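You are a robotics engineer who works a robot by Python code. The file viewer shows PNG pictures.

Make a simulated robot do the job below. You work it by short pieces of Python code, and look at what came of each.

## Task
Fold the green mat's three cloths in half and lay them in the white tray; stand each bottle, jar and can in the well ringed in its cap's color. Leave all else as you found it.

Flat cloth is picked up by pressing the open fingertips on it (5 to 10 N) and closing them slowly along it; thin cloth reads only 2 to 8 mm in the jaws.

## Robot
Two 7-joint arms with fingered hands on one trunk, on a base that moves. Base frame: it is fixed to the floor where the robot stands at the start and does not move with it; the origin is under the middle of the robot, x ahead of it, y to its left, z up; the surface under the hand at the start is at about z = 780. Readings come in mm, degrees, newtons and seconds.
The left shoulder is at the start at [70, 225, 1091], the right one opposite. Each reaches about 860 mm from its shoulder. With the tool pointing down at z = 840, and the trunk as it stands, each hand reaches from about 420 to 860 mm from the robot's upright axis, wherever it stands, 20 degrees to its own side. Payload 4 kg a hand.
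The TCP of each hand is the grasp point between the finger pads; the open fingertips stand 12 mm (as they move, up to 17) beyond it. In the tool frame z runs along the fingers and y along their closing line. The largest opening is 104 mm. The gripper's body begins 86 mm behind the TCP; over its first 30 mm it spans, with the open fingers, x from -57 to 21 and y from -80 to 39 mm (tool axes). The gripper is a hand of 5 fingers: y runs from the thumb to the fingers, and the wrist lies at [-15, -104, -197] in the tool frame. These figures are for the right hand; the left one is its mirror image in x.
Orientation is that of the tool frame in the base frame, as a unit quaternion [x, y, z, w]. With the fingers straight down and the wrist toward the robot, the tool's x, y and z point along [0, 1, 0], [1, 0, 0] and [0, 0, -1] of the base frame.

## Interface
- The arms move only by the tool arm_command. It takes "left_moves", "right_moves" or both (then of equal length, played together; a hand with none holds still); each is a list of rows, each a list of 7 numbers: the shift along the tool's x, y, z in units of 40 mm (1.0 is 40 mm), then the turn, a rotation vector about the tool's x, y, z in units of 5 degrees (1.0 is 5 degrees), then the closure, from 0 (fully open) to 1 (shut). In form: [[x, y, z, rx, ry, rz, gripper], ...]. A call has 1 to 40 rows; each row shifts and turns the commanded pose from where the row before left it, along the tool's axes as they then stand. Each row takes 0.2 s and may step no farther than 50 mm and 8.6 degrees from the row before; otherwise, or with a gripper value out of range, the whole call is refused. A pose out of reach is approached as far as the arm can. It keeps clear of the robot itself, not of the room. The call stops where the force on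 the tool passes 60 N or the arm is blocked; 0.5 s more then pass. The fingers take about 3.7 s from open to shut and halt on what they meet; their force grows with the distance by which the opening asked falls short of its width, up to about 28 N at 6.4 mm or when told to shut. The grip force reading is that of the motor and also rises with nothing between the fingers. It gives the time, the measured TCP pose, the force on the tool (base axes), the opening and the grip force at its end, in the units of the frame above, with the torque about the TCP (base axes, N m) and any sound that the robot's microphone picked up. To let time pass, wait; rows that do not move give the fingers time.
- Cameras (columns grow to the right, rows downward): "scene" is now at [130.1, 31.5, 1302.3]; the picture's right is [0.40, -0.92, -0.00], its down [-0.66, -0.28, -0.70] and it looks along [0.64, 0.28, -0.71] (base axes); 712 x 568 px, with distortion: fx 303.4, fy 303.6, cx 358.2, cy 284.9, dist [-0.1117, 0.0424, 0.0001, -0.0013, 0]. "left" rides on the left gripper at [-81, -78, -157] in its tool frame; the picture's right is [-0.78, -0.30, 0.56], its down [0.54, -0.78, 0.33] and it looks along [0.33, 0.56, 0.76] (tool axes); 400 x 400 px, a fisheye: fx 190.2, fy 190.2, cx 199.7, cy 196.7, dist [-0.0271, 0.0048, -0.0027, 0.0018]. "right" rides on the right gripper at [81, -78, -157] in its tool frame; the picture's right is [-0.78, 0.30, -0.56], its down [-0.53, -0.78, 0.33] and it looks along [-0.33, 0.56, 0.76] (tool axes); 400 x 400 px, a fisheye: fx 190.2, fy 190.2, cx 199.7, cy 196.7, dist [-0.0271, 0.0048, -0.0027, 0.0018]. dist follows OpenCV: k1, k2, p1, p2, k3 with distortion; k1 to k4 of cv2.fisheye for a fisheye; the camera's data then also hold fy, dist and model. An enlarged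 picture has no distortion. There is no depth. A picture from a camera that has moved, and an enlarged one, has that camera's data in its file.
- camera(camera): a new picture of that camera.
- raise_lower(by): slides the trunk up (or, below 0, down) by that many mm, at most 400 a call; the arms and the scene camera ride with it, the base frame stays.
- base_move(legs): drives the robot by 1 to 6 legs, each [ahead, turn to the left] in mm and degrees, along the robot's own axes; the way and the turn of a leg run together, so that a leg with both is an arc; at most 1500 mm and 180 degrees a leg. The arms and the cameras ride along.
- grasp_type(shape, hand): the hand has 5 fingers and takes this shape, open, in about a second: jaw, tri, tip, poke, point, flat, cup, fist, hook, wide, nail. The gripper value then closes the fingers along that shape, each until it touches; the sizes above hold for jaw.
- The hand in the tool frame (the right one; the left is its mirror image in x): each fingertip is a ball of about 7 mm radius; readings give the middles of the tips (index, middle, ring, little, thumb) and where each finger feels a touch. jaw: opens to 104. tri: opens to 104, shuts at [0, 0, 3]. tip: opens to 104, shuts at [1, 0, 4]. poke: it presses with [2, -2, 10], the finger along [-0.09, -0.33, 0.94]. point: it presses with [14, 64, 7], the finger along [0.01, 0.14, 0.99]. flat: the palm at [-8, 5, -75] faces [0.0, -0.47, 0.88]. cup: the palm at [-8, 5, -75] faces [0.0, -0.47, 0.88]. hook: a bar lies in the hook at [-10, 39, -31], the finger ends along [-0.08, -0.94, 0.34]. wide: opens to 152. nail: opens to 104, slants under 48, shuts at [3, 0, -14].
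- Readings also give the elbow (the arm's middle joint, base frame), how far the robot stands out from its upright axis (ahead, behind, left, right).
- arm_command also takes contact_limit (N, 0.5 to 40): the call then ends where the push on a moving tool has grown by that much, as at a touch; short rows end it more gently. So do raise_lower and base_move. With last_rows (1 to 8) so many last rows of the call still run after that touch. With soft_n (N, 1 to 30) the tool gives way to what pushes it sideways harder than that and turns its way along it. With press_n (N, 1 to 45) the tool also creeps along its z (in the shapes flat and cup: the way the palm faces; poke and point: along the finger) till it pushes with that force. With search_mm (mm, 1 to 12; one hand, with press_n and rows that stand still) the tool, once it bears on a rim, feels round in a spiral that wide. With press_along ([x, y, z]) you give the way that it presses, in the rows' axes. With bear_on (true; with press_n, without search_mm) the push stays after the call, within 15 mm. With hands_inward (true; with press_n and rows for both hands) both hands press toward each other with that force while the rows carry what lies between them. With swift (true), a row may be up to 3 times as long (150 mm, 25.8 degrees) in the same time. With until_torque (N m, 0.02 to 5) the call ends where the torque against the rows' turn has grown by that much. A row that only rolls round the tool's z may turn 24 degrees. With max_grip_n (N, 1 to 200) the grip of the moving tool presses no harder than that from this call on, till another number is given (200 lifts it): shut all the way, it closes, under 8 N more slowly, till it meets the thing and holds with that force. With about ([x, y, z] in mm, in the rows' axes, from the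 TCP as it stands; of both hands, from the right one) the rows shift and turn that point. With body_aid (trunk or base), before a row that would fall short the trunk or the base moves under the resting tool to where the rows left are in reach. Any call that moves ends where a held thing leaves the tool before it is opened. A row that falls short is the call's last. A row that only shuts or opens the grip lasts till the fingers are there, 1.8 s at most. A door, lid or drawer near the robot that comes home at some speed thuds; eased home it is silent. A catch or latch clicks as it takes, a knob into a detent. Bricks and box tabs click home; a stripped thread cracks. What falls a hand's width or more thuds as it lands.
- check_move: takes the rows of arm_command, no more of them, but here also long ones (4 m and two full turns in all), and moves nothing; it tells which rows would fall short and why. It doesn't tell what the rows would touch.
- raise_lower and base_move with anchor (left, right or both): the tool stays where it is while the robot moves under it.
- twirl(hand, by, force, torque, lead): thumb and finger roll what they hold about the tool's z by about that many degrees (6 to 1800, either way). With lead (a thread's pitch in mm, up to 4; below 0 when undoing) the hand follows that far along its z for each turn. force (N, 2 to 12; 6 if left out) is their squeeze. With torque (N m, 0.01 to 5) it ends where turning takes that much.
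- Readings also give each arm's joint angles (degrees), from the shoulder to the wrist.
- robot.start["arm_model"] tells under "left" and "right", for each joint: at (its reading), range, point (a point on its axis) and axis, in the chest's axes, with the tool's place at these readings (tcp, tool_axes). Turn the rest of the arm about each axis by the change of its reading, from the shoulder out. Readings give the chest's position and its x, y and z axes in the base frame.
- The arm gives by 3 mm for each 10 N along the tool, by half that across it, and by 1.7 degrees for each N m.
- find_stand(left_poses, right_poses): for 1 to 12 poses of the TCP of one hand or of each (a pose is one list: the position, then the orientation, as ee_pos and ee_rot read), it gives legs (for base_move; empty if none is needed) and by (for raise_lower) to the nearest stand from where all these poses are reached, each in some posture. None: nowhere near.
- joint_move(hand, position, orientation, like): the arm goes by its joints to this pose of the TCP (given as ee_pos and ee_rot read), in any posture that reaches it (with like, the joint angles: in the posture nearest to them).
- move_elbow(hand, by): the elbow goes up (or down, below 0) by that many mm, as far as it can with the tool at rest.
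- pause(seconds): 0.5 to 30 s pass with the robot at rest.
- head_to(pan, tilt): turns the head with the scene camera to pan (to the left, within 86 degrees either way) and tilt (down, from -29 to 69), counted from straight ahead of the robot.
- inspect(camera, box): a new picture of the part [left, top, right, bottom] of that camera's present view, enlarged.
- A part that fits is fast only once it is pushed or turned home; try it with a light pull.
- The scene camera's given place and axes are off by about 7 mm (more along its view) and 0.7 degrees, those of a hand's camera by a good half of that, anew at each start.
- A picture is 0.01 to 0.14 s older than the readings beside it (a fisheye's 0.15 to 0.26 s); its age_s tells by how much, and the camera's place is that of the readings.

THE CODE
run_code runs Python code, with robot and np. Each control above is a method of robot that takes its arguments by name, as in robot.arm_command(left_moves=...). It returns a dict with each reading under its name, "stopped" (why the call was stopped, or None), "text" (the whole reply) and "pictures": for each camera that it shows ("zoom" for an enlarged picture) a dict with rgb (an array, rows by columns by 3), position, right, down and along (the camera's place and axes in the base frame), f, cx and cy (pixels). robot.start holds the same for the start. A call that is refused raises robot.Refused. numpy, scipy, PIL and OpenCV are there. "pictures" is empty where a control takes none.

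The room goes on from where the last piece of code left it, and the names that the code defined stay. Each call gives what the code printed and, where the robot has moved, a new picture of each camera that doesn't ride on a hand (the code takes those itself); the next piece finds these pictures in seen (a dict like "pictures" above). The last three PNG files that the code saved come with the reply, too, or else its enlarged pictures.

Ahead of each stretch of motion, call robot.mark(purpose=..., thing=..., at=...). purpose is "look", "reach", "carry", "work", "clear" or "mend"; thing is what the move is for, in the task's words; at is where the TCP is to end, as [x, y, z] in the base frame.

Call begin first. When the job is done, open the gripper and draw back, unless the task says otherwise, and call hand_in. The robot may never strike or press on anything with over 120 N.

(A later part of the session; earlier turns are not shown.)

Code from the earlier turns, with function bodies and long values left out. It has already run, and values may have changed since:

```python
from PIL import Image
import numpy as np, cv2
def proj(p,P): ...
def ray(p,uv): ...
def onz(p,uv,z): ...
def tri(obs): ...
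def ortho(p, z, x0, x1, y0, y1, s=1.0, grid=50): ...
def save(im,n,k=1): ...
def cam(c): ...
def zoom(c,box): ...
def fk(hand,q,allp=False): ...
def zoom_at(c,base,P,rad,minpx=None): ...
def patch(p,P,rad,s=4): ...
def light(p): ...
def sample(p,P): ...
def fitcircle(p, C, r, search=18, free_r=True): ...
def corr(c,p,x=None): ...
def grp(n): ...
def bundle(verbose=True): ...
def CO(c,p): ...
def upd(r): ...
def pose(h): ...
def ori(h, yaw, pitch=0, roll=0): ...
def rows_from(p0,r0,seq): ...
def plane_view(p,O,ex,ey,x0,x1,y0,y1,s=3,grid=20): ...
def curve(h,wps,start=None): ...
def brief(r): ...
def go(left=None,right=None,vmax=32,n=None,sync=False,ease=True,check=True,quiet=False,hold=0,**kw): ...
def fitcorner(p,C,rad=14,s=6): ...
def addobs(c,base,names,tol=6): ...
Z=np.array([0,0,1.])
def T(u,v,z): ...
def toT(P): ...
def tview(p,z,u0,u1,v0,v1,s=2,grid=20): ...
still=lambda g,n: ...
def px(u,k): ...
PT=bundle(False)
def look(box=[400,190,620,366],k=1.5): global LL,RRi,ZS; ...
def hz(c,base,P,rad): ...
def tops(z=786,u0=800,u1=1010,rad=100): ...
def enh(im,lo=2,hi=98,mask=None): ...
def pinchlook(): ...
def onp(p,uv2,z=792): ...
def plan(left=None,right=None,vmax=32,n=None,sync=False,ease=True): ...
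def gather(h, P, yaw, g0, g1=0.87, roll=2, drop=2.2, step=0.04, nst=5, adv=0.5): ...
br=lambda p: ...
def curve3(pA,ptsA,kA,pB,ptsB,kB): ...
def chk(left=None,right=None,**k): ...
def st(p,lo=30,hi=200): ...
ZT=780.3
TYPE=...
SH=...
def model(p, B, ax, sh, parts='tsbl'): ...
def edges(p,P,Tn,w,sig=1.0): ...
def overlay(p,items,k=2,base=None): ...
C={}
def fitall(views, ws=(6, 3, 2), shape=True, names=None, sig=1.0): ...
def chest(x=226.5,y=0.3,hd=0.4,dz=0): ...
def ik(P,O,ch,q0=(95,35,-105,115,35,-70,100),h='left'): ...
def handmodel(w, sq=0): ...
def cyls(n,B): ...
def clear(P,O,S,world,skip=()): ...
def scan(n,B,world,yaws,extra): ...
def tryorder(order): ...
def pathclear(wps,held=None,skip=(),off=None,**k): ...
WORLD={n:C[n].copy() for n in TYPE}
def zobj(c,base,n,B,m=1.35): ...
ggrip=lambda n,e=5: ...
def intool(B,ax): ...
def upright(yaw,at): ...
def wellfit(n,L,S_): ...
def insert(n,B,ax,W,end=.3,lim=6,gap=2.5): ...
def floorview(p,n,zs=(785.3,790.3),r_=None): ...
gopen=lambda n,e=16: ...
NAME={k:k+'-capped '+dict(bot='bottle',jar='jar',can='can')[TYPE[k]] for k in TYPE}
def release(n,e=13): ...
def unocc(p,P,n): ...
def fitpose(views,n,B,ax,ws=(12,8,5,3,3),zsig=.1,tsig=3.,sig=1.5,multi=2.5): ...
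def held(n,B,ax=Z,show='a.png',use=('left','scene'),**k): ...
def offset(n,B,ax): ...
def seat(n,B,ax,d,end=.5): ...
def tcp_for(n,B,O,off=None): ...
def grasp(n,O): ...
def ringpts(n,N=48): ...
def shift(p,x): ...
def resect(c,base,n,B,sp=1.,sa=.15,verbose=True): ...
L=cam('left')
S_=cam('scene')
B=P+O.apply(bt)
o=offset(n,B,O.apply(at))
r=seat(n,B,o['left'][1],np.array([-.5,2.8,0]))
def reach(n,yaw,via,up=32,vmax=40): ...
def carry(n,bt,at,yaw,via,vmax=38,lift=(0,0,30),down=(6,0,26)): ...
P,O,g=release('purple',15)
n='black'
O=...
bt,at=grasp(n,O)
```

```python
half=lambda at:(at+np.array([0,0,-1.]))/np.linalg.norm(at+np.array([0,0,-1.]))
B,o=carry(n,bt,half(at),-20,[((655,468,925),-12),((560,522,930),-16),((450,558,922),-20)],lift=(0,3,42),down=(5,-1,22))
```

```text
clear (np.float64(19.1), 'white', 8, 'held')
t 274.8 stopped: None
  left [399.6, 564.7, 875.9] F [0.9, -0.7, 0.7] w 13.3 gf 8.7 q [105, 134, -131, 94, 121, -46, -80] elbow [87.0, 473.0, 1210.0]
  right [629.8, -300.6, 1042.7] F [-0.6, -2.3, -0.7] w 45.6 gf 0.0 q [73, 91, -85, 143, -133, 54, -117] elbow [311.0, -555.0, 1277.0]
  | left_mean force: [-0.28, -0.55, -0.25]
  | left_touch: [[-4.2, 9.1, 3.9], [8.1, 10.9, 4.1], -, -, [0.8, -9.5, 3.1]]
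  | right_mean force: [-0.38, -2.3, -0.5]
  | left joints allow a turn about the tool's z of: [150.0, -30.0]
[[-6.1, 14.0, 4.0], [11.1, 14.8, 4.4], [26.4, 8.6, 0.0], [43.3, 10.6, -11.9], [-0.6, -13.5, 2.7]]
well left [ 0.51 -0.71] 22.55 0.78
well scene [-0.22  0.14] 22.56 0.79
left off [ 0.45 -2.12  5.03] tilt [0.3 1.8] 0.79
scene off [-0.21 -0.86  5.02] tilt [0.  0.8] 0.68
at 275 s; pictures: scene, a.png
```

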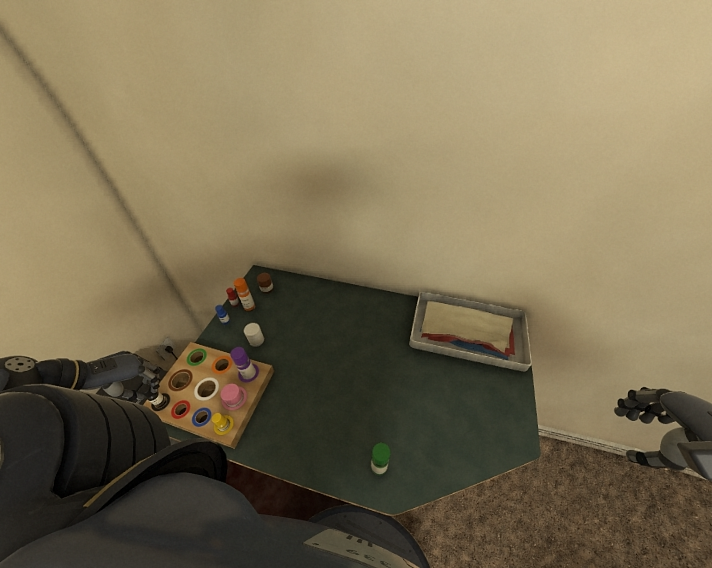

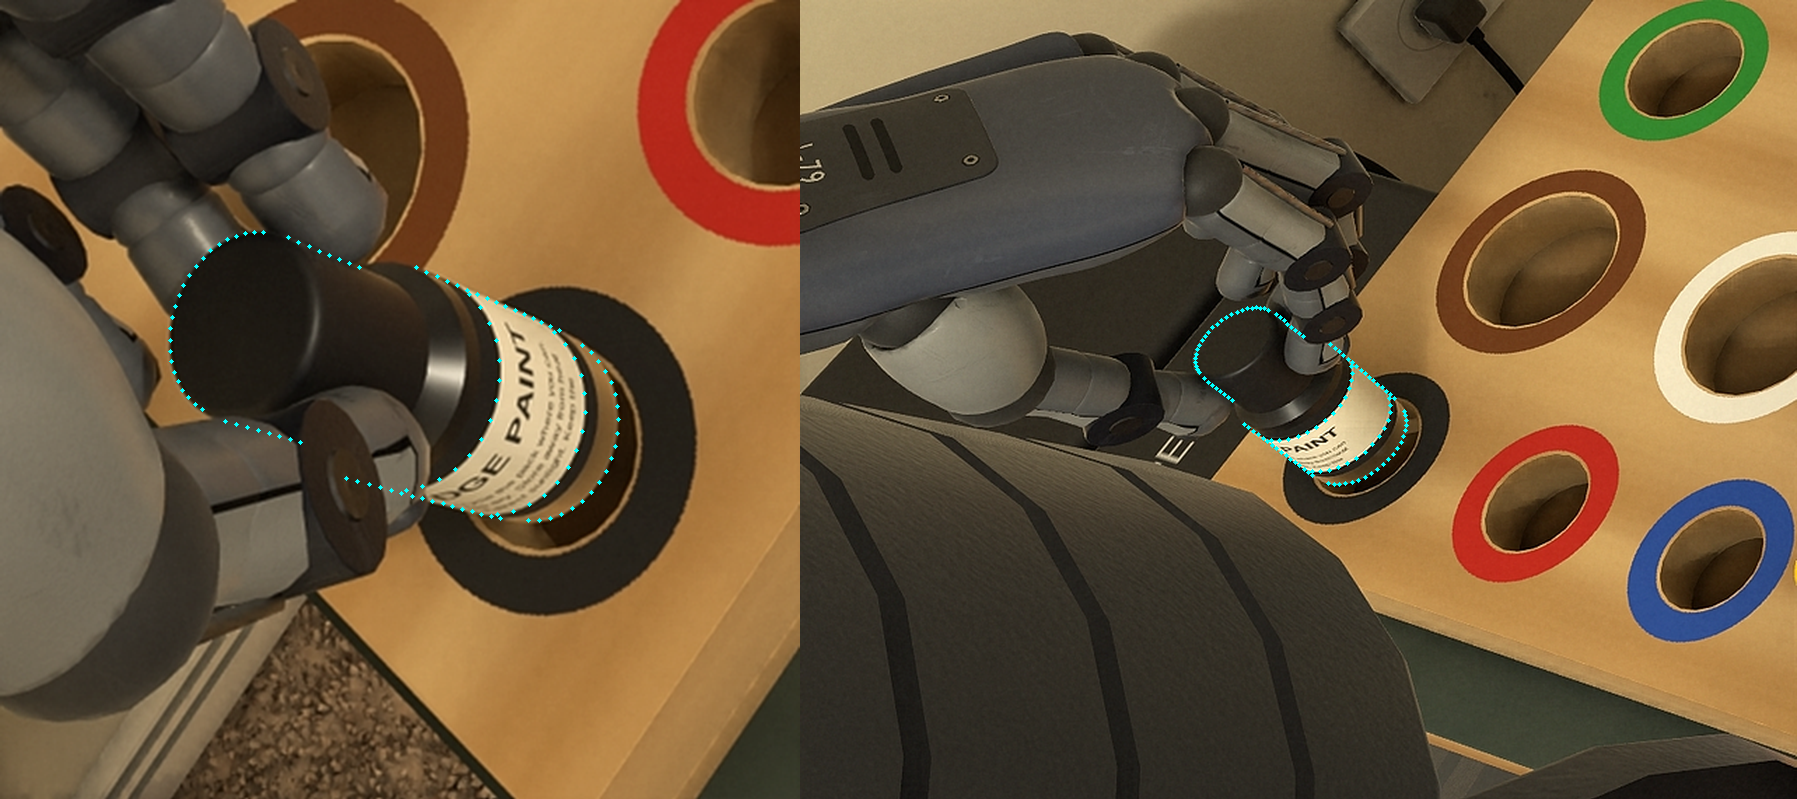

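```python
def offset(n,B,ax):
    L=cam('left'); S_=cam('scene'); wf=wellfit(n,L,S_); pa='tsb' if n=='white' else 'tsbl'; o={}; ims=[]; A_=[];b=[]
    for c,base in(('left',L),('scene',S_)):
        z=zobj(c,base,n,B,1.6); b_,a_,q=fitpose([(z,pa)],n,B,ax,tsig=3 if c=='left' else .15); o[c]=(b_-wf[c],a_,q); print(c,'off',(b_-wf[c]).round(2),'tilt',np.degrees(a_[:2]).round(1),round(q,2))
        if c=='left': ax=a_
        ims.append(overlay(z,[(b_,a_,SH[TYPE[n]],pa)],800/z['rgb'].shape[0])[:799])
        k=(b_-z['position'])[:2]/(z['position'][2]-b_[2]); w=1/(.35 if c=='left' else .45)*(q>.45)
        A_+=[np.r_[1,0,k[0]]*w,np.r_[0,1,k[1]]*w]; b+=list(o[c][0][:2]*w)
    x=np.linalg.lstsq(np.array(A_+[[0,0,1.]]),np.array(b+[.5]),rcond=None)[0]; o['d']=x; print('combined offset, lift in hand',x.round(2))
    save(np.hstack(ims),'a.png'); return o
o=offset(n,B,o['left'][1]); assert np.linalg.norm(o['d'][:2]-[0,-2.1])<.8
r=seat(n,B,o['left'][1],o['d'])
```

```text
well left [ 0.53 -0.71] 22.55 0.78
well scene [-0.22  0.15] 22.56 0.79
left off [ 0.42 -2.12  5.03] tilt [0.3 1.8] 0.79
scene off [-0.28 -1.2   5.01] tilt [0.2 1.7] 0.61
combined offset, lift in hand [-0.26 -2.3   1.17]
t 276.6 stopped: None
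  left [399.6, 565.4, 849.4] F [-0.2, 0.2, 0.5] w 13.3 gf 10.0 q [109, 134, -136, 92, 119, -43, -82] elbow [90.0, 470.0, 1195.0]
  right [629.8, -300.6, 1042.7] F [-0.6, -2.3, -0.5] w 45.6 gf 0.1 q [73, 91, -85, 143, -133, 54, -117] elbow [311.0, -555.0, 1277.0]
  | left_touch: [[-3.4, 10.1, 3.8], [9.2, 10.4, 3.6], -, -, [1.3, -7.7, 2.1]]
  | left joints allow a turn about the tool's z of: [150.0, -30.0]
base z now 788.9
at 277 s; pictures: scene, a.png, b.png
```

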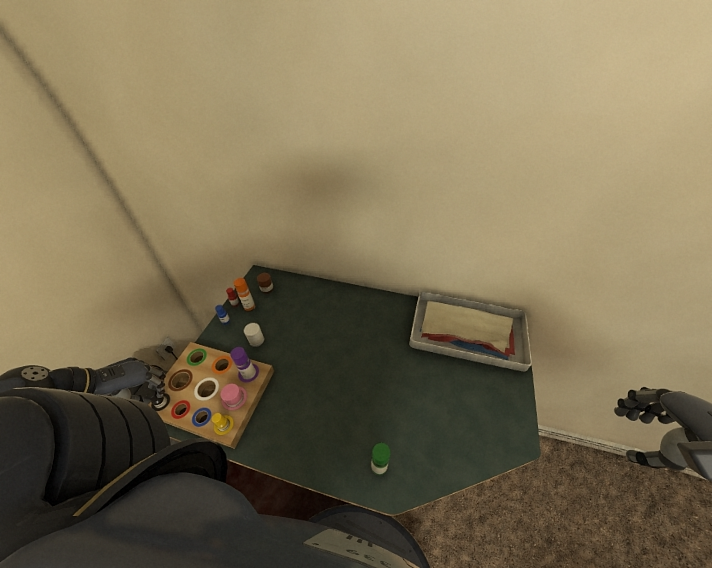

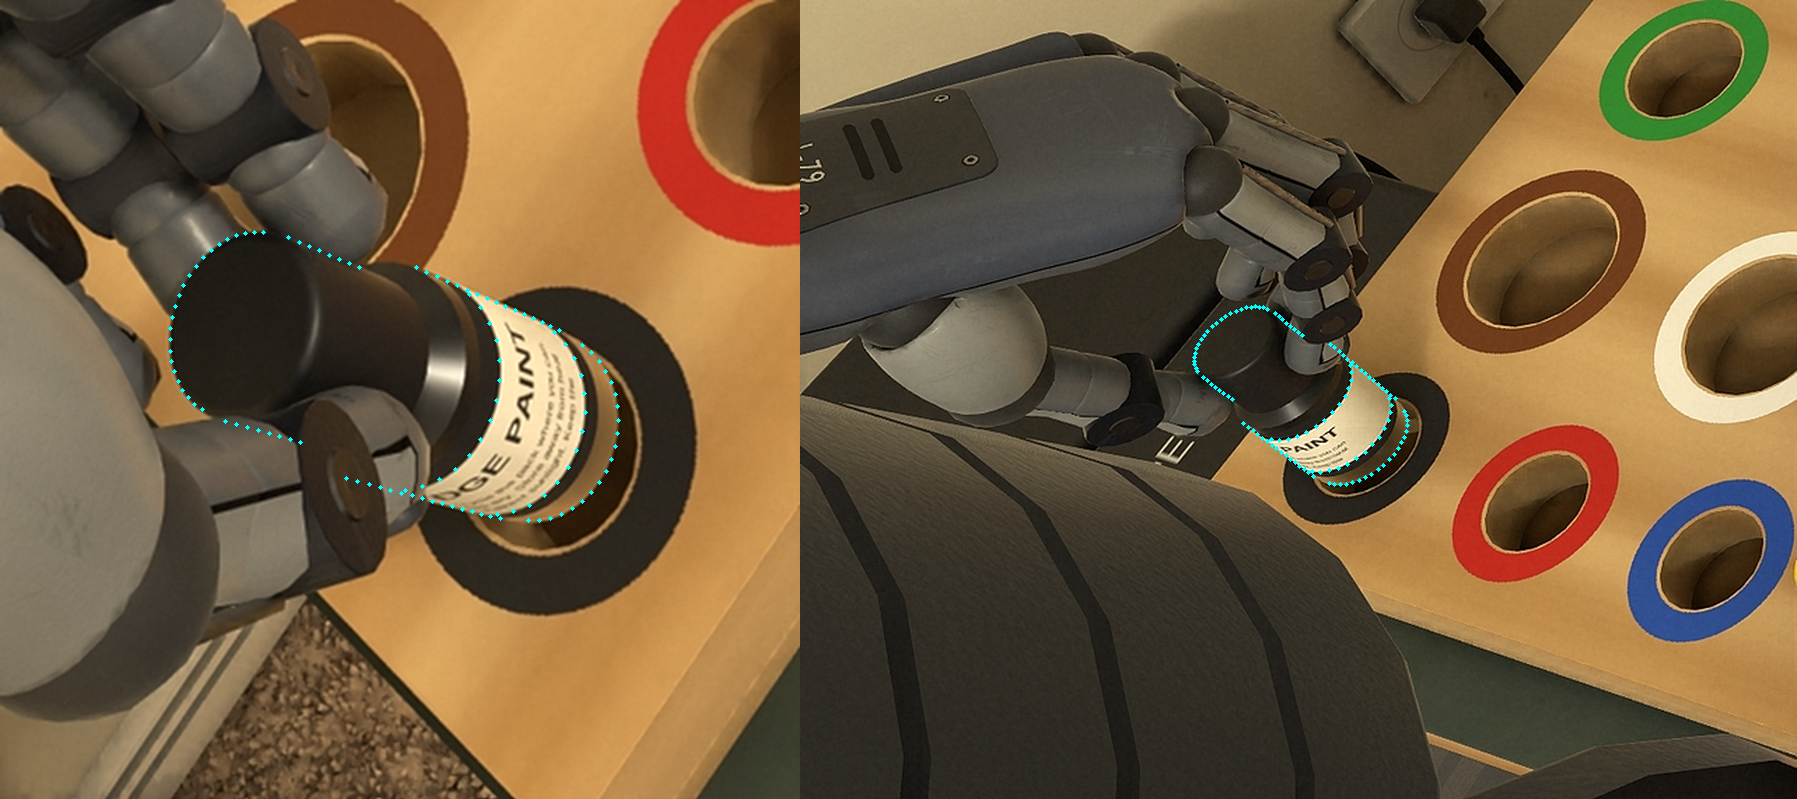

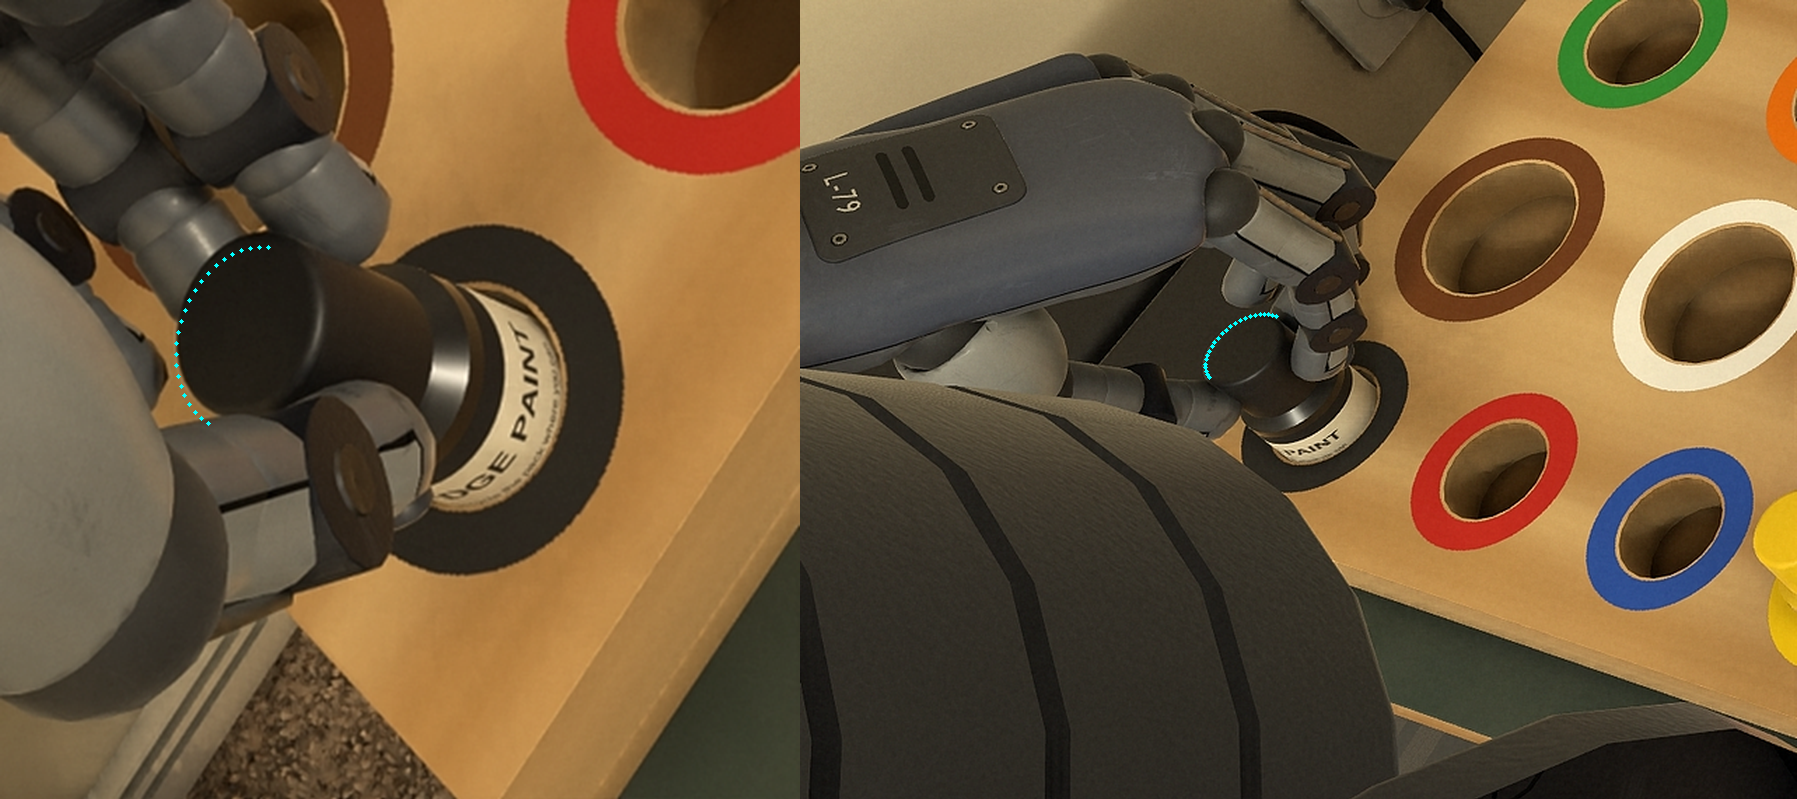

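```python
P,O,g=release('black',13); n='blue'
O=reach(n,10,[(P+Z*30,O,g),(np.array([510,585,912.]),ori('left',-10),gopen(n)),(np.array([655,606,900.]),ori('left',8),gopen(n))],vmax=36)
bt,at=grasp(n,O)
```

```text
released None 25.5 None
clear (np.float64(1.9), 'black', 0, 'hand')
t 281.5 stopped: None
  left [676.7, 608.0, 873.0] F [-1.3, -0.2, -0.2] w 28.2 gf 0.0 q [81, 84, -123, 76, 102, -12, -2] elbow [345.0, 552.0, 1260.0]
  right [629.9, -300.7, 1042.7] F [-0.3, -2.7, -0.8] w 45.6 gf 0.1 q [73, 91, -85, 143, -133, 54, -117] elbow [311.0, -555.0, 1277.0]
  | left joints allow a turn about the tool's z of: [0.0, 0.0]
moved by [ 0.2 -0.7  0. ] score 0.66
None [677.2, 605.9, 841.3] [0.1, -1.1, 1.0] 13.3 7.1 [[-4.7, 10.6, 3.7], [7.5, 9.7, 3.5], None, None, [0.2, -9.6, 3.1]]
[[-7.3, 13.8, 4.1], [10.5, 13.5, 4.0], [27.1, 7.6, 0.3], [42.1, 9.8, -11.8], [0.0, -14.2, 2.9]] aim [677.4 607.2 840.8]
base [677.2 608.2 780.3] tilt [2.  1.7] score 0.89 | in tool [ 2.1  0.9 61. ] [-1.4 -1.9]
at 284 s; pictures: scene, c.png, a.png
```

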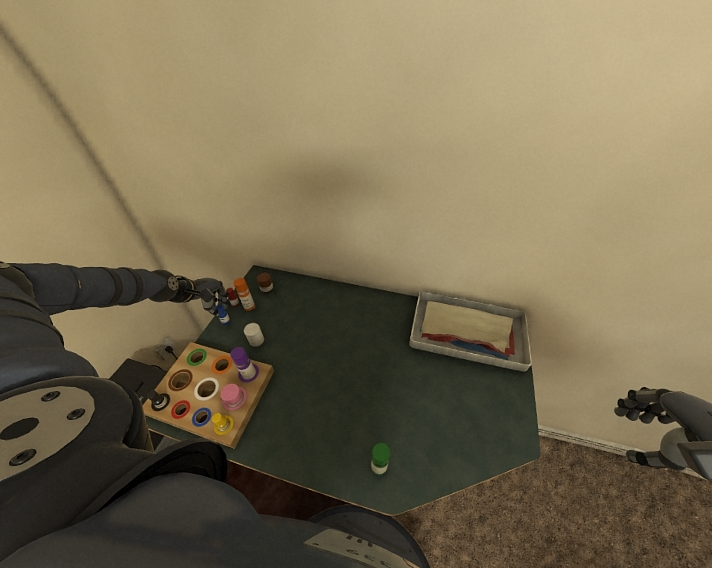

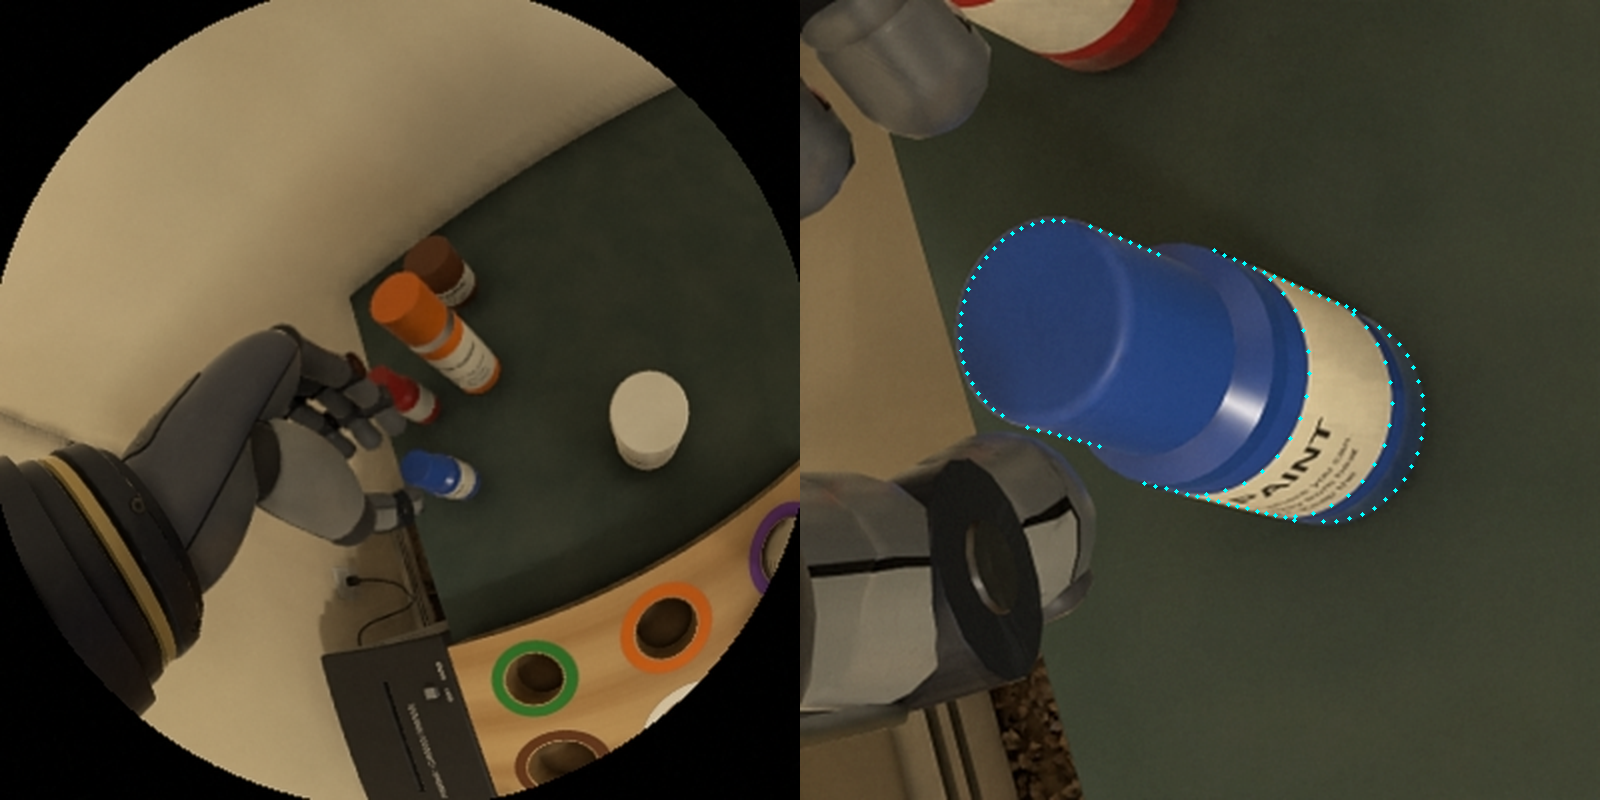

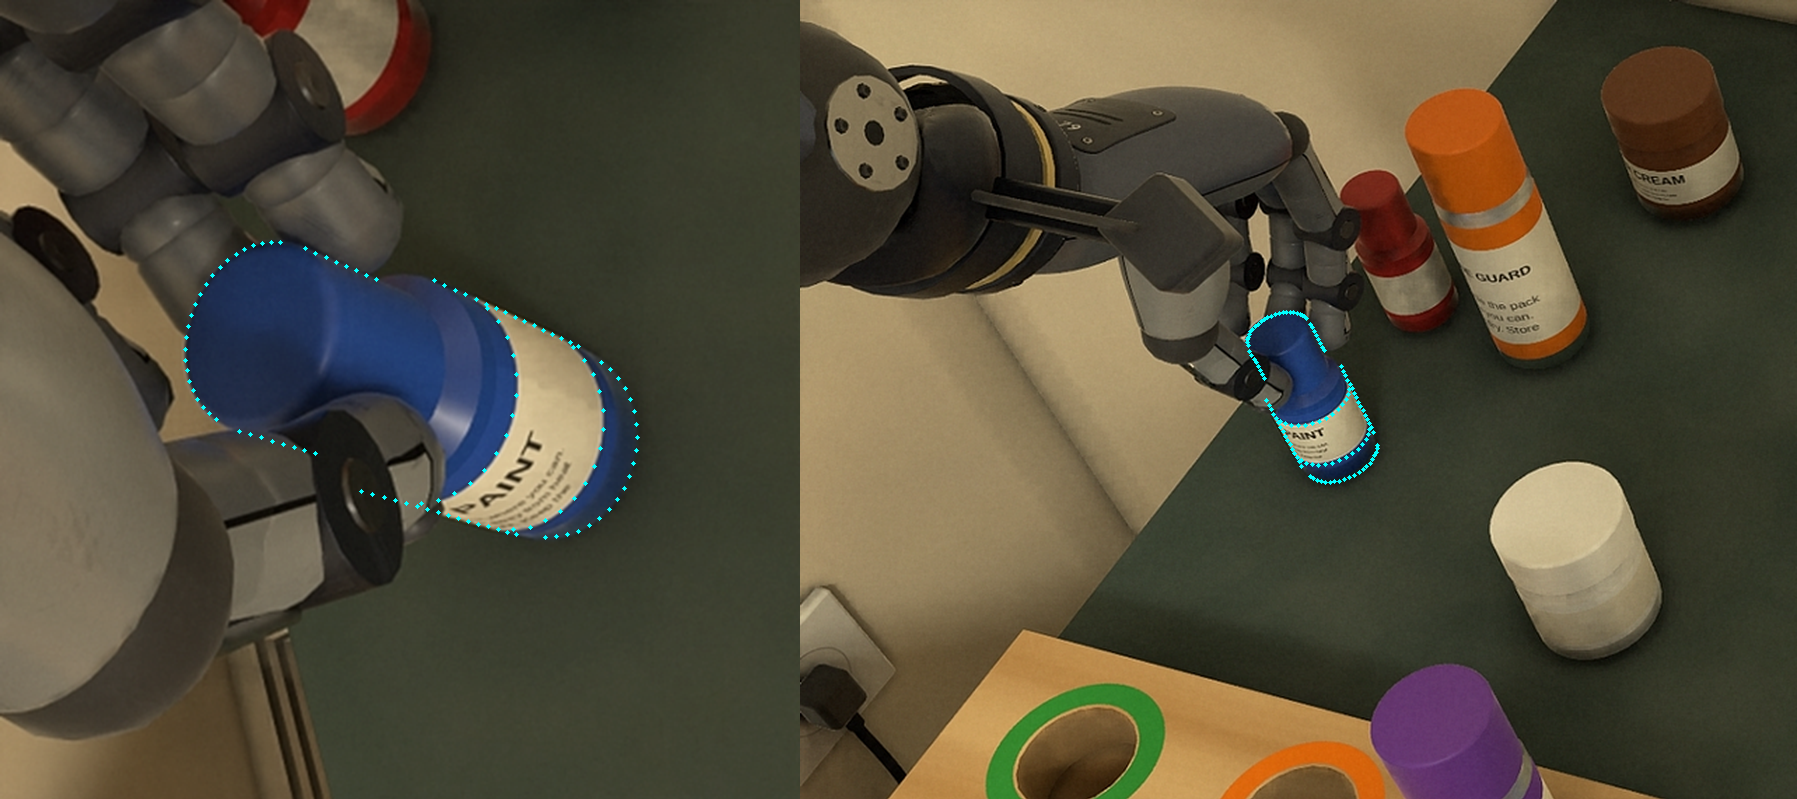

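```python
import inspect
def trycarry(n,bt,at,yaw,via,lift=(0,0,30),down=(6,0,26),vmax=38):
    Op=upright(yaw,at); Ph=PT['w_'+n]+Z*5.5-Op.apply(bt); P0,O0=pose('left')
    wl=[(P0+lift,O0,1)]+[(np.array(p,float),ori('left',y),1) for p,y in via]+[(Ph+down,Op,1),(Ph,Op,1)]
    return pathclear(wl,held=n), chk(left=wl,vmax=vmax), Ph.round(1)
for yaw in (-20,-25,-30):
  for via in ([((600,580,915),-5),((490,505,920),-20)],[((590,570,925),-5),((480,495,925),-20)],[((570,550,930),-10)]):
    print(yaw,via,trycarry('blue',bt,half(at),yaw,via))
S_=cam('scene'); save(np.array(Image.fromarray(S_['rgb']).resize((1424,1136),Image.LANCZOS)),'a.png')
```

```text
-20 [((600, 580, 915), -5), ((490, 505, 920), -20)] ((np.float64(25.0), 'orange', 0, 'hand'), (14, 'every row is in reach\nleft fingertips at the last pose, as now bent (base frame): [[425.0, 442.0, 873.0], [431.0, 458.0, 873.0], [431.0, 476.0, 877.0], [438.0, 489.0, 889.0], [401.0, 458.0, 873.0]]'), array([417.5, 447.6, 876.7]))
-20 [((590, 570, 925), -5), ((480, 495, 925), -20)] ((np.float64(25.0), 'orange', 0, 'hand'), (14, 'every row is in reach\nleft fingertips at the last pose, as now bent (base frame): [[425.0, 442.0, 873.0], [431.0, 459.0, 873.0], [432.0, 476.0, 877.0], [438.0, 489.0, 889.0], [401.0, 458.0, 873.0]]'), array([417.5, 447.6, 876.7]))
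-20 [((570, 550, 930), -10)] ((np.float64(25.0), 'orange', 0, 'hand'), (15, 'every row is in reach\nleft fingertips at the last pose, as now bent (base frame): [[425.0, 442.0, 874.0], [431.0, 459.0, 874.0], [431.0, 476.0, 877.0], [438.0, 489.0, 889.0], [401.0, 459.0, 874.0]]'), array([417.5, 447.6, 876.7]))
-25 [((600, 580, 915), -5), ((490, 505, 920), -20)] ((np.float64(25.0), 'orange', 0, 'hand'), (14, 'every row is in reach\nleft fingertips at the last pose, as now bent (base frame): [[424.0, 441.0, 873.0], [432.0, 457.0, 873.0], [433.0, 474.0, 877.0], [441.0, 487.0, 889.0], [402.0, 460.0, 873.0]]'), array([417.3, 447.8, 876.7]))
-25 [((590, 570, 925), -5), ((480, 495, 925), -20)] ((np.float64(25.0), 'orange', 0, 'hand'), (14, 'every row is in reach\nleft fingertips at the last pose, as now bent (base frame): [[424.0, 441.0, 873.0], [432.0, 457.0, 873.0], [433.0, 474.0, 877.0], [441.0, 487.0, 889.0], [402.0, 460.0, 873.0]]'), array([417.3, 447.8, 876.7]))
-25 [((570, 550, 930), -10)] ((np.float64(25.0), 'orange', 0, 'hand'), (15, 'every row is in reach\nleft fingertips at the last pose, as now bent (base frame): [[424.0, 441.0, 874.0], [432.0, 457.0, 873.0], [433.0, 474.0, 877.0], [441.0, 487.0, 889.0], [402.0, 460.0, 874.0]]'), array([417.3, 447.8, 876.7]))
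-30 [((600, 580, 915), -5), ((490, 505, 920), -20)] ((np.float64(25.0), 'orange', 0, 'hand'), (14, 'every row is in reach\nleft fingertips at the last pose, as now bent (base frame): [[422.0, 441.0, 873.0], [432.0, 456.0, 873.0], [435.0, 473.0, 877.0], [444.0, 485.0, 889.0], [402.0, 461.0, 873.0]]'), array([417.2, 448.1, 876.7]))
-30 [((590, 570, 925), -5), ((480, 495, 925), -20)] ((np.float64(25.0), 'orange', 0, 'hand'), (14, 'every row is in reach\nleft fingertips at the last pose, as now bent (base frame): [[422.0, 441.0, 873.0], [432.0, 456.0, 873.0], [435.0, 473.0, 877.0], [444.0, 485.0, 889.0], [402.0, 461.0, 873.0]]'), array([417.2, 448.1, 876.7]))
-30 [((570, 550, 930), -10)] ((np.float64(25.0), 'orange', 0, 'hand'), (15, 'every row is in reach\nleft fingertips at the last pose, as now bent (base frame): [[422.0, 441.0, 873.0], [432.0, 456.0, 873.0], [435.0, 473.0, 877.0], [444.0, 485.0, 889.0], [402.0, 462.0, 873.0]]'), array([417.2, 448.1, 876.7]))
at 284 s; pictures: scene, a.png
```

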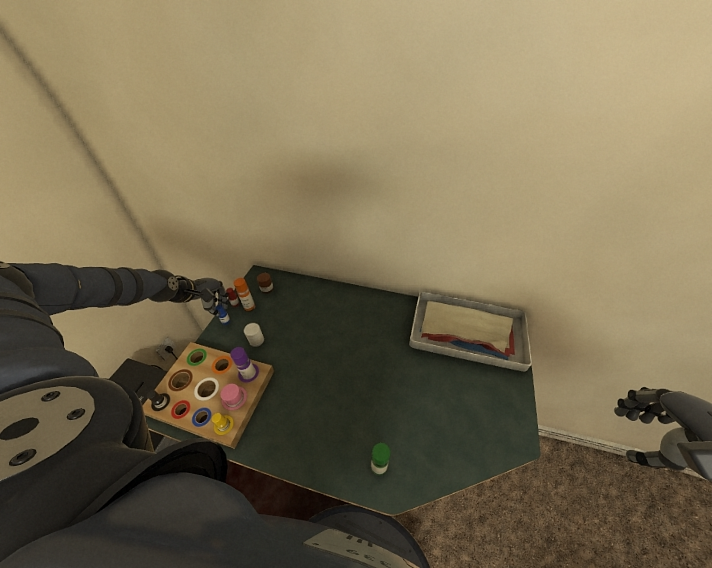

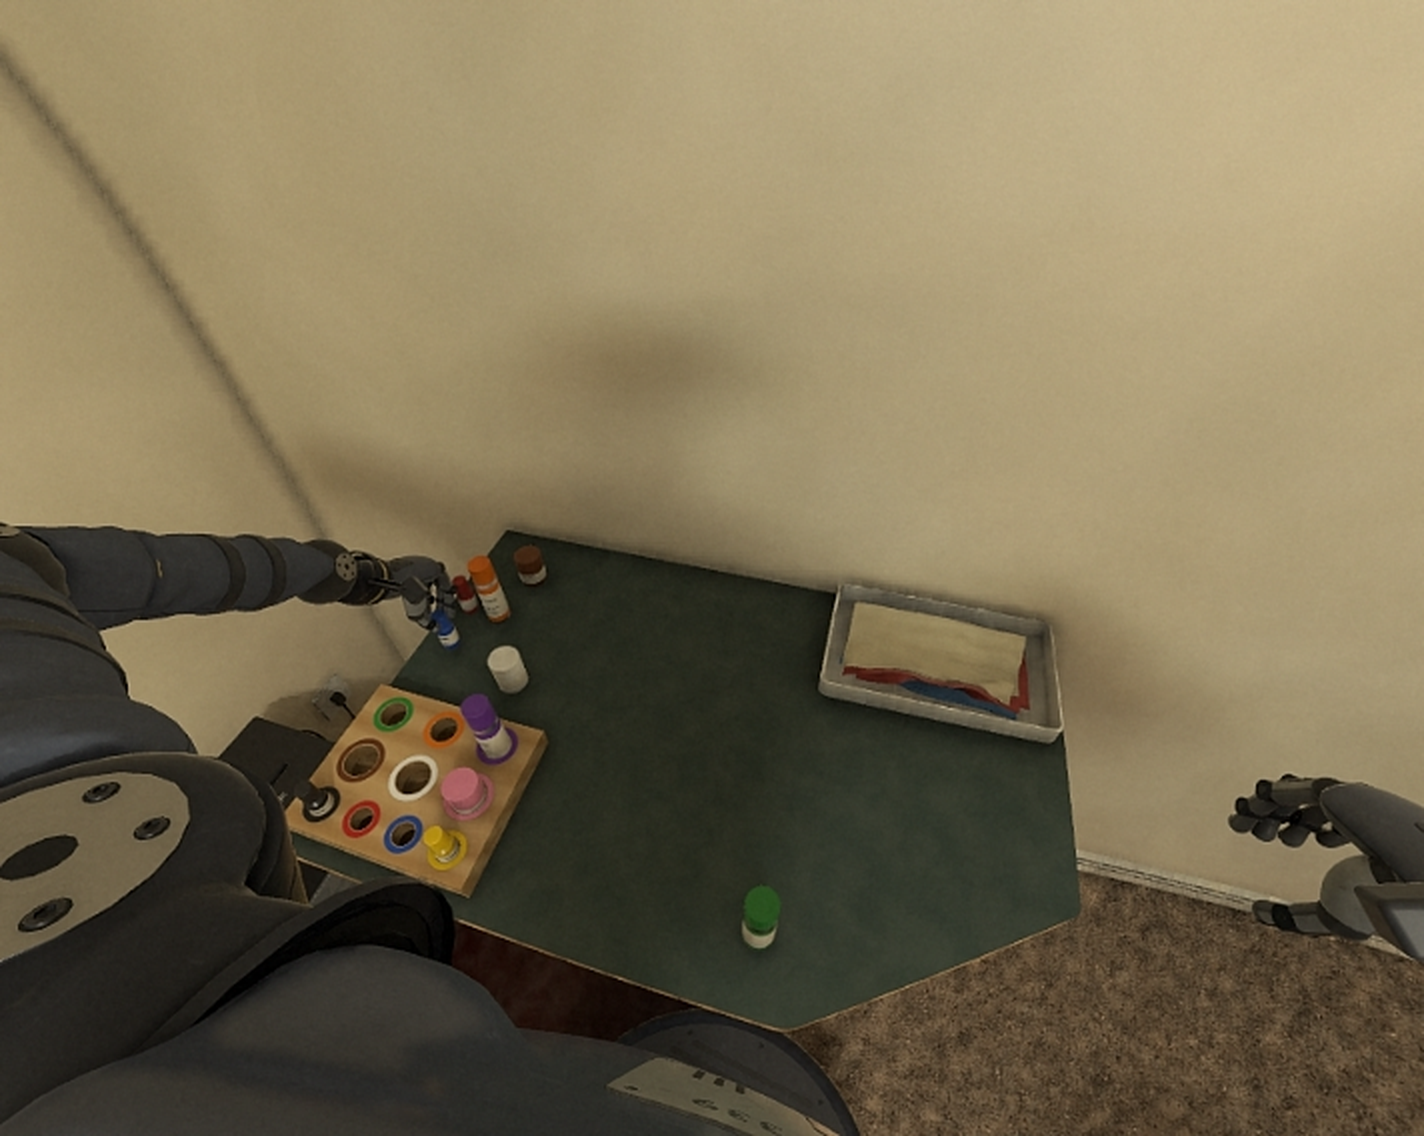

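```python
B,o=carry(n,bt,half(at),-25,[((600,580,915),-5),((490,505,920),-20)])
```

```text
clear (np.float64(25.0), 'orange', 0, 'hand')
t 288.5 stopped: None
  left [414.6, 454.1, 877.2] F [0.1, -0.6, -0.6] w 12.9 gf 6.8 q [93, 132, -135, 114, 118, -29, -75] elbow [86.0, 481.0, 1254.0]
  right [629.8, -300.7, 1042.7] F [1.8, 1.0, 0.0] w 45.6 gf 0.1 q [73, 91, -85, 143, -133, 54, -117] elbow [311.0, -555.0, 1276.0]
  | left_mean force: [0.13, -0.8, -0.38]
  | left_touch: [[-3.8, 8.9, 4.4], [8.2, 10.5, 4.1], -, -, [-0.4, -9.2, 2.9]]
  | right_mean force: [1.92, 1.1, 0.14]
  | left joints allow a turn about the tool's z of: [190.0, -70.0]
[[-5.9, 14.0, 4.2], [10.5, 13.5, 4.0], [27.1, 7.6, 0.3], [42.1, 9.8, -11.8], [0.5, -14.8, 3.5]]
well left [ 0.58 -0.05] 22.68 0.77
well scene [-0.17 -0.13] 22.58 0.81
left off [-2.99  5.12  5.98] tilt [0.7 1.6] 0.85
scene off [-3.4   6.35  5.97] tilt [0.4 1.5] 0.78
combined offset, lift in hand [-3.62  5.14  1.24]
at 289 s; pictures: scene, a.png
```

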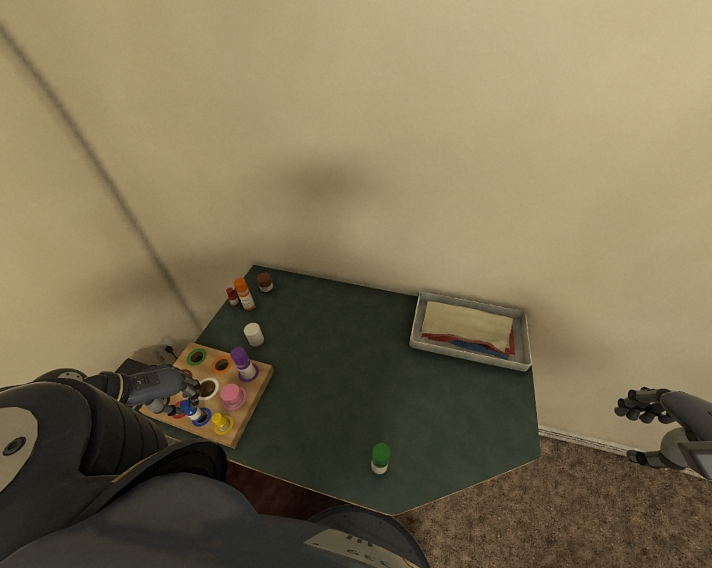

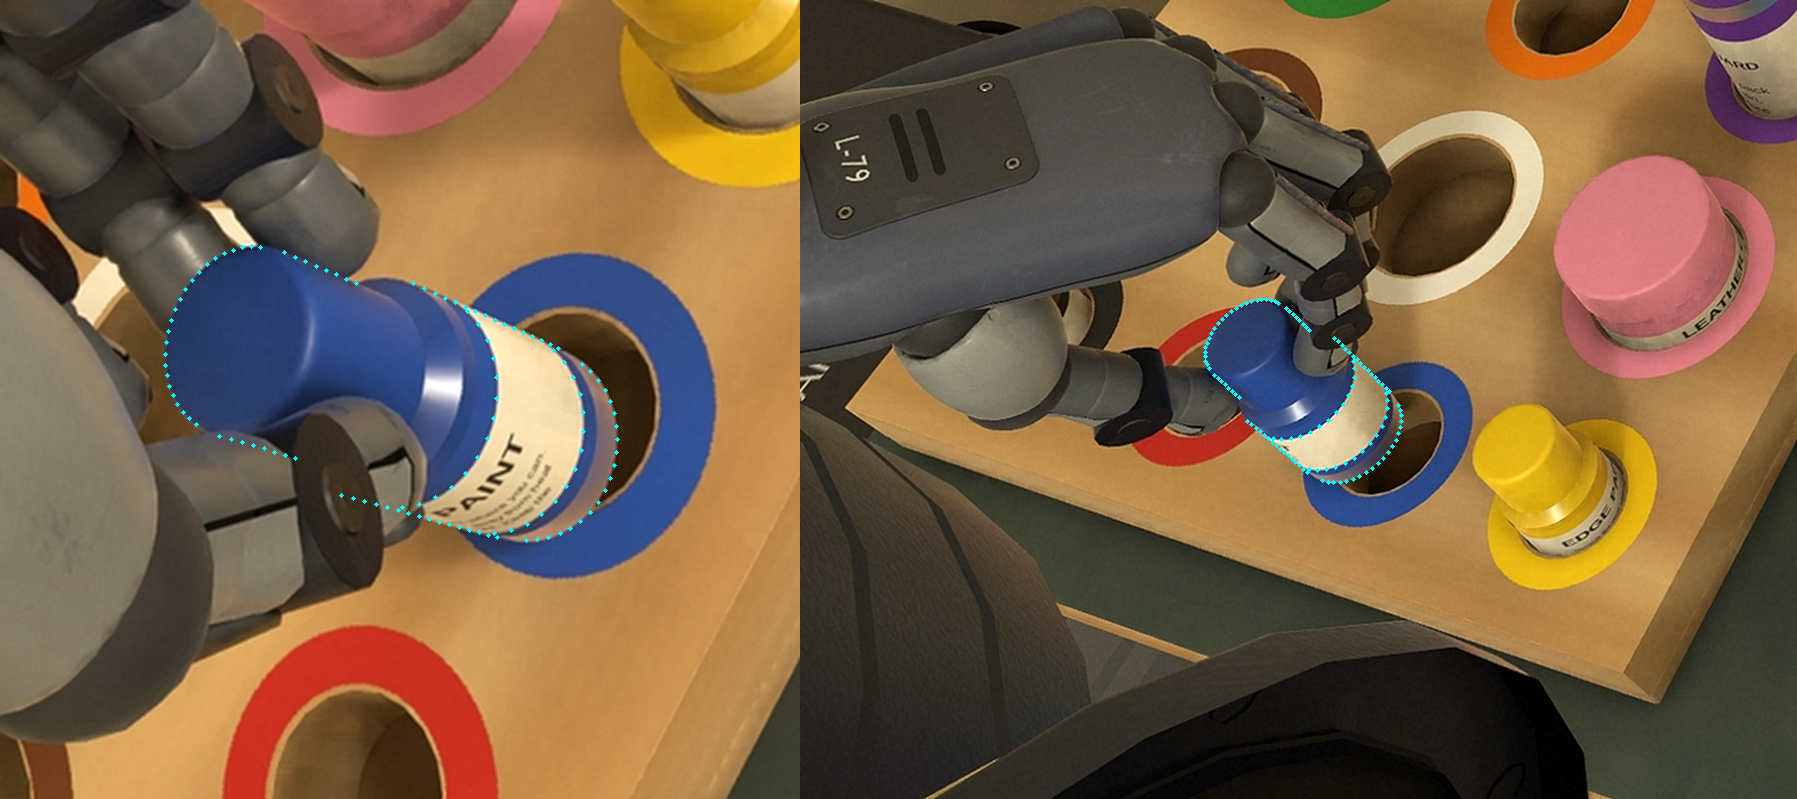

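```python
P,O=pose('left'); print(P, (O*upright(-25,half(at)).inv()).as_rotvec(degrees=True).round(2))
o2=offset(n,B,o['left'][1])
```

```text
[414.6 454.1 877.2] [-1.32 -0.51 -1.26]
well left [ 0.58 -0.05] 22.68 0.78
well scene [-0.18 -0.13] 22.58 0.81
left off [-2.99  5.12  5.98] tilt [0.7 1.6] 0.85
scene off [-3.4   6.38  5.97] tilt [0.4 1.5] 0.77
combined offset, lift in hand [-3.62  5.15  1.25]
at 289 s; pictures: a.png
```

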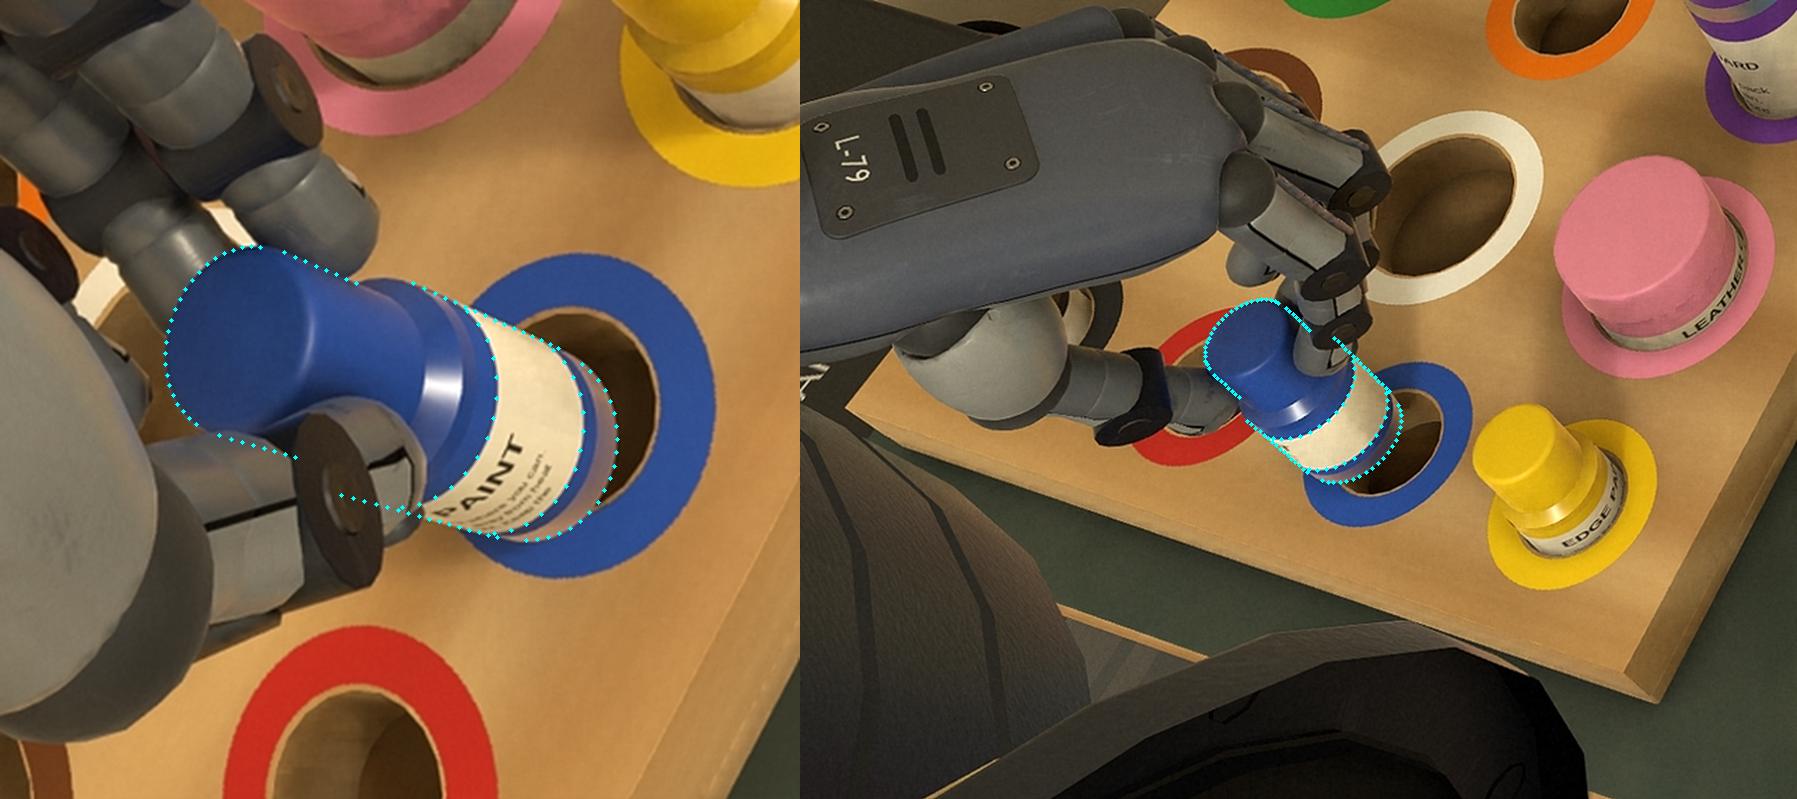

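```python
t=robot.check_move(left_moves=[[0,0,0,0,0,0,1]]); print(t['text'])
r=robot.camera(camera='left'); print(r['text'][:1500])
P,O=pose('left')
tips=np.array([[-5.9, 14.0, 4.2], [10.5, 13.5, 4.0], [27.1, 7.6, 0.3], [42.1, 9.8, -11.8], [0.5, -14.8, 3.5]])
print((P+O.apply(tips)).round(1))
for v in ([10,0,0],[0,10,0],[0,0,-3]):
    t=robot.check_move(left_moves=[v+[0,0,0,1]]); print(t['text'][-230:]); print((P+O.apply(tips+np.array(v)*40)).round(1).tolist())
```

```text
every row is in reach
left fingertips at the last pose, as now bent (base frame): [[424.0, 442.0, 873.0], [432.0, 457.0, 873.0], [433.0, 474.0, 877.0], [441.0, 487.0, 889.0], [401.0, 460.0, 873.0]]
taken
[[424.7 442.5 873.5]
 [431.5 457.5 873.6]
 [433.4 475.  877. ]
 [441.7 487.8 889.1]
 [401.7 461.  873.2]]
ot looks for a place from which the rows are in reach)
left fingertips at the last pose, as now bent (base frame): [[601.0, 801.0, 872.0], [608.0, 816.0, 872.0], [610.0, 833.0, 876.0], [618.0, 846.0, 888.0], [577.0, 819.0, 872.0]]
[[601.6, 801.3, 871.5], [608.4, 816.2, 871.6], [610.3, 833.8, 875.0], [618.6, 846.5, 887.1], [578.6, 819.8, 871.2]]
every row is in reach
left fingertips at the last pose, as now bent (base frame): [[783.0, 266.0, 887.0], [790.0, 281.0, 887.0], [792.0, 298.0, 891.0], [800.0, 311.0, 903.0], [759.0, 284.0, 887.0]]
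[[783.2, 265.8, 887.3], [790.0, 280.7, 887.4], [792.0, 298.3, 890.9], [800.2, 311.0, 902.9], [760.2, 284.3, 887.0]]
every row is in reach
left fingertips at the last pose, as now bent (base frame): [[420.0, 444.0, 993.0], [428.0, 460.0, 993.0], [430.0, 477.0, 997.0], [438.0, 489.0, 1009.0], [397.0, 463.0, 993.0]]
[[421.2, 444.9, 993.4], [428.0, 459.8, 993.5], [430.0, 477.4, 997.0], [438.2, 490.1, 1009.0], [398.2, 463.4, 993.1]]
at 289 s; pictures: scene
```

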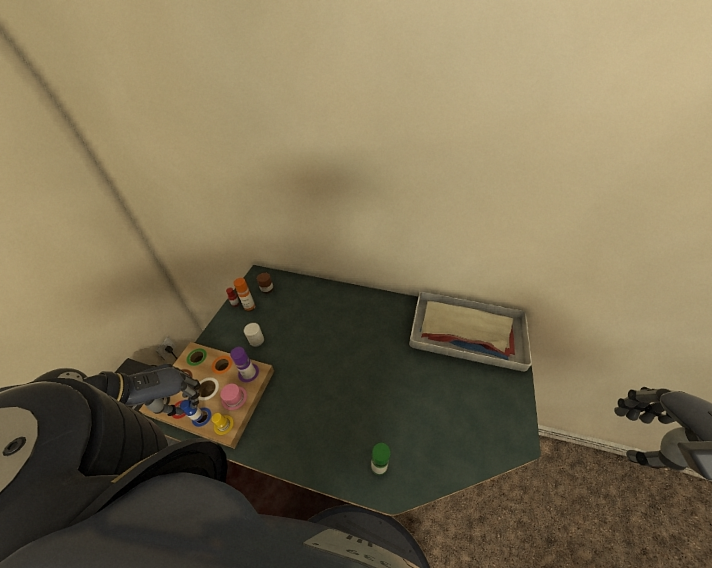

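```python
d=o2['d'].copy(); d[:2]=[-3.45,5.25]
r=seat(n,B,o2['left'][1],d)
```

```text
t 290.5 stopped: None
  left [417.1, 447.7, 849.2] F [0.2, 0.3, 1.6] w 12.9 gf 6.6 q [97, 131, -142, 113, 115, -24, -77] elbow [91.0, 483.0, 1237.0]
  right [629.8, -300.7, 1042.7] F [2.0, 1.0, 0.1] w 45.6 gf 0.1 q [73, 91, -85, 143, -133, 54, -117] elbow [311.0, -555.0, 1276.0]
  | left_touch: [[-3.0, 8.6, 3.6], [8.2, 10.4, 4.4], -, -, [-0.2, -9.7, 3.3]]
  | left joints allow a turn about the tool's z of: [210.0, -80.0]
base z now 788.3
at 291 s; pictures: scene, b.png
```

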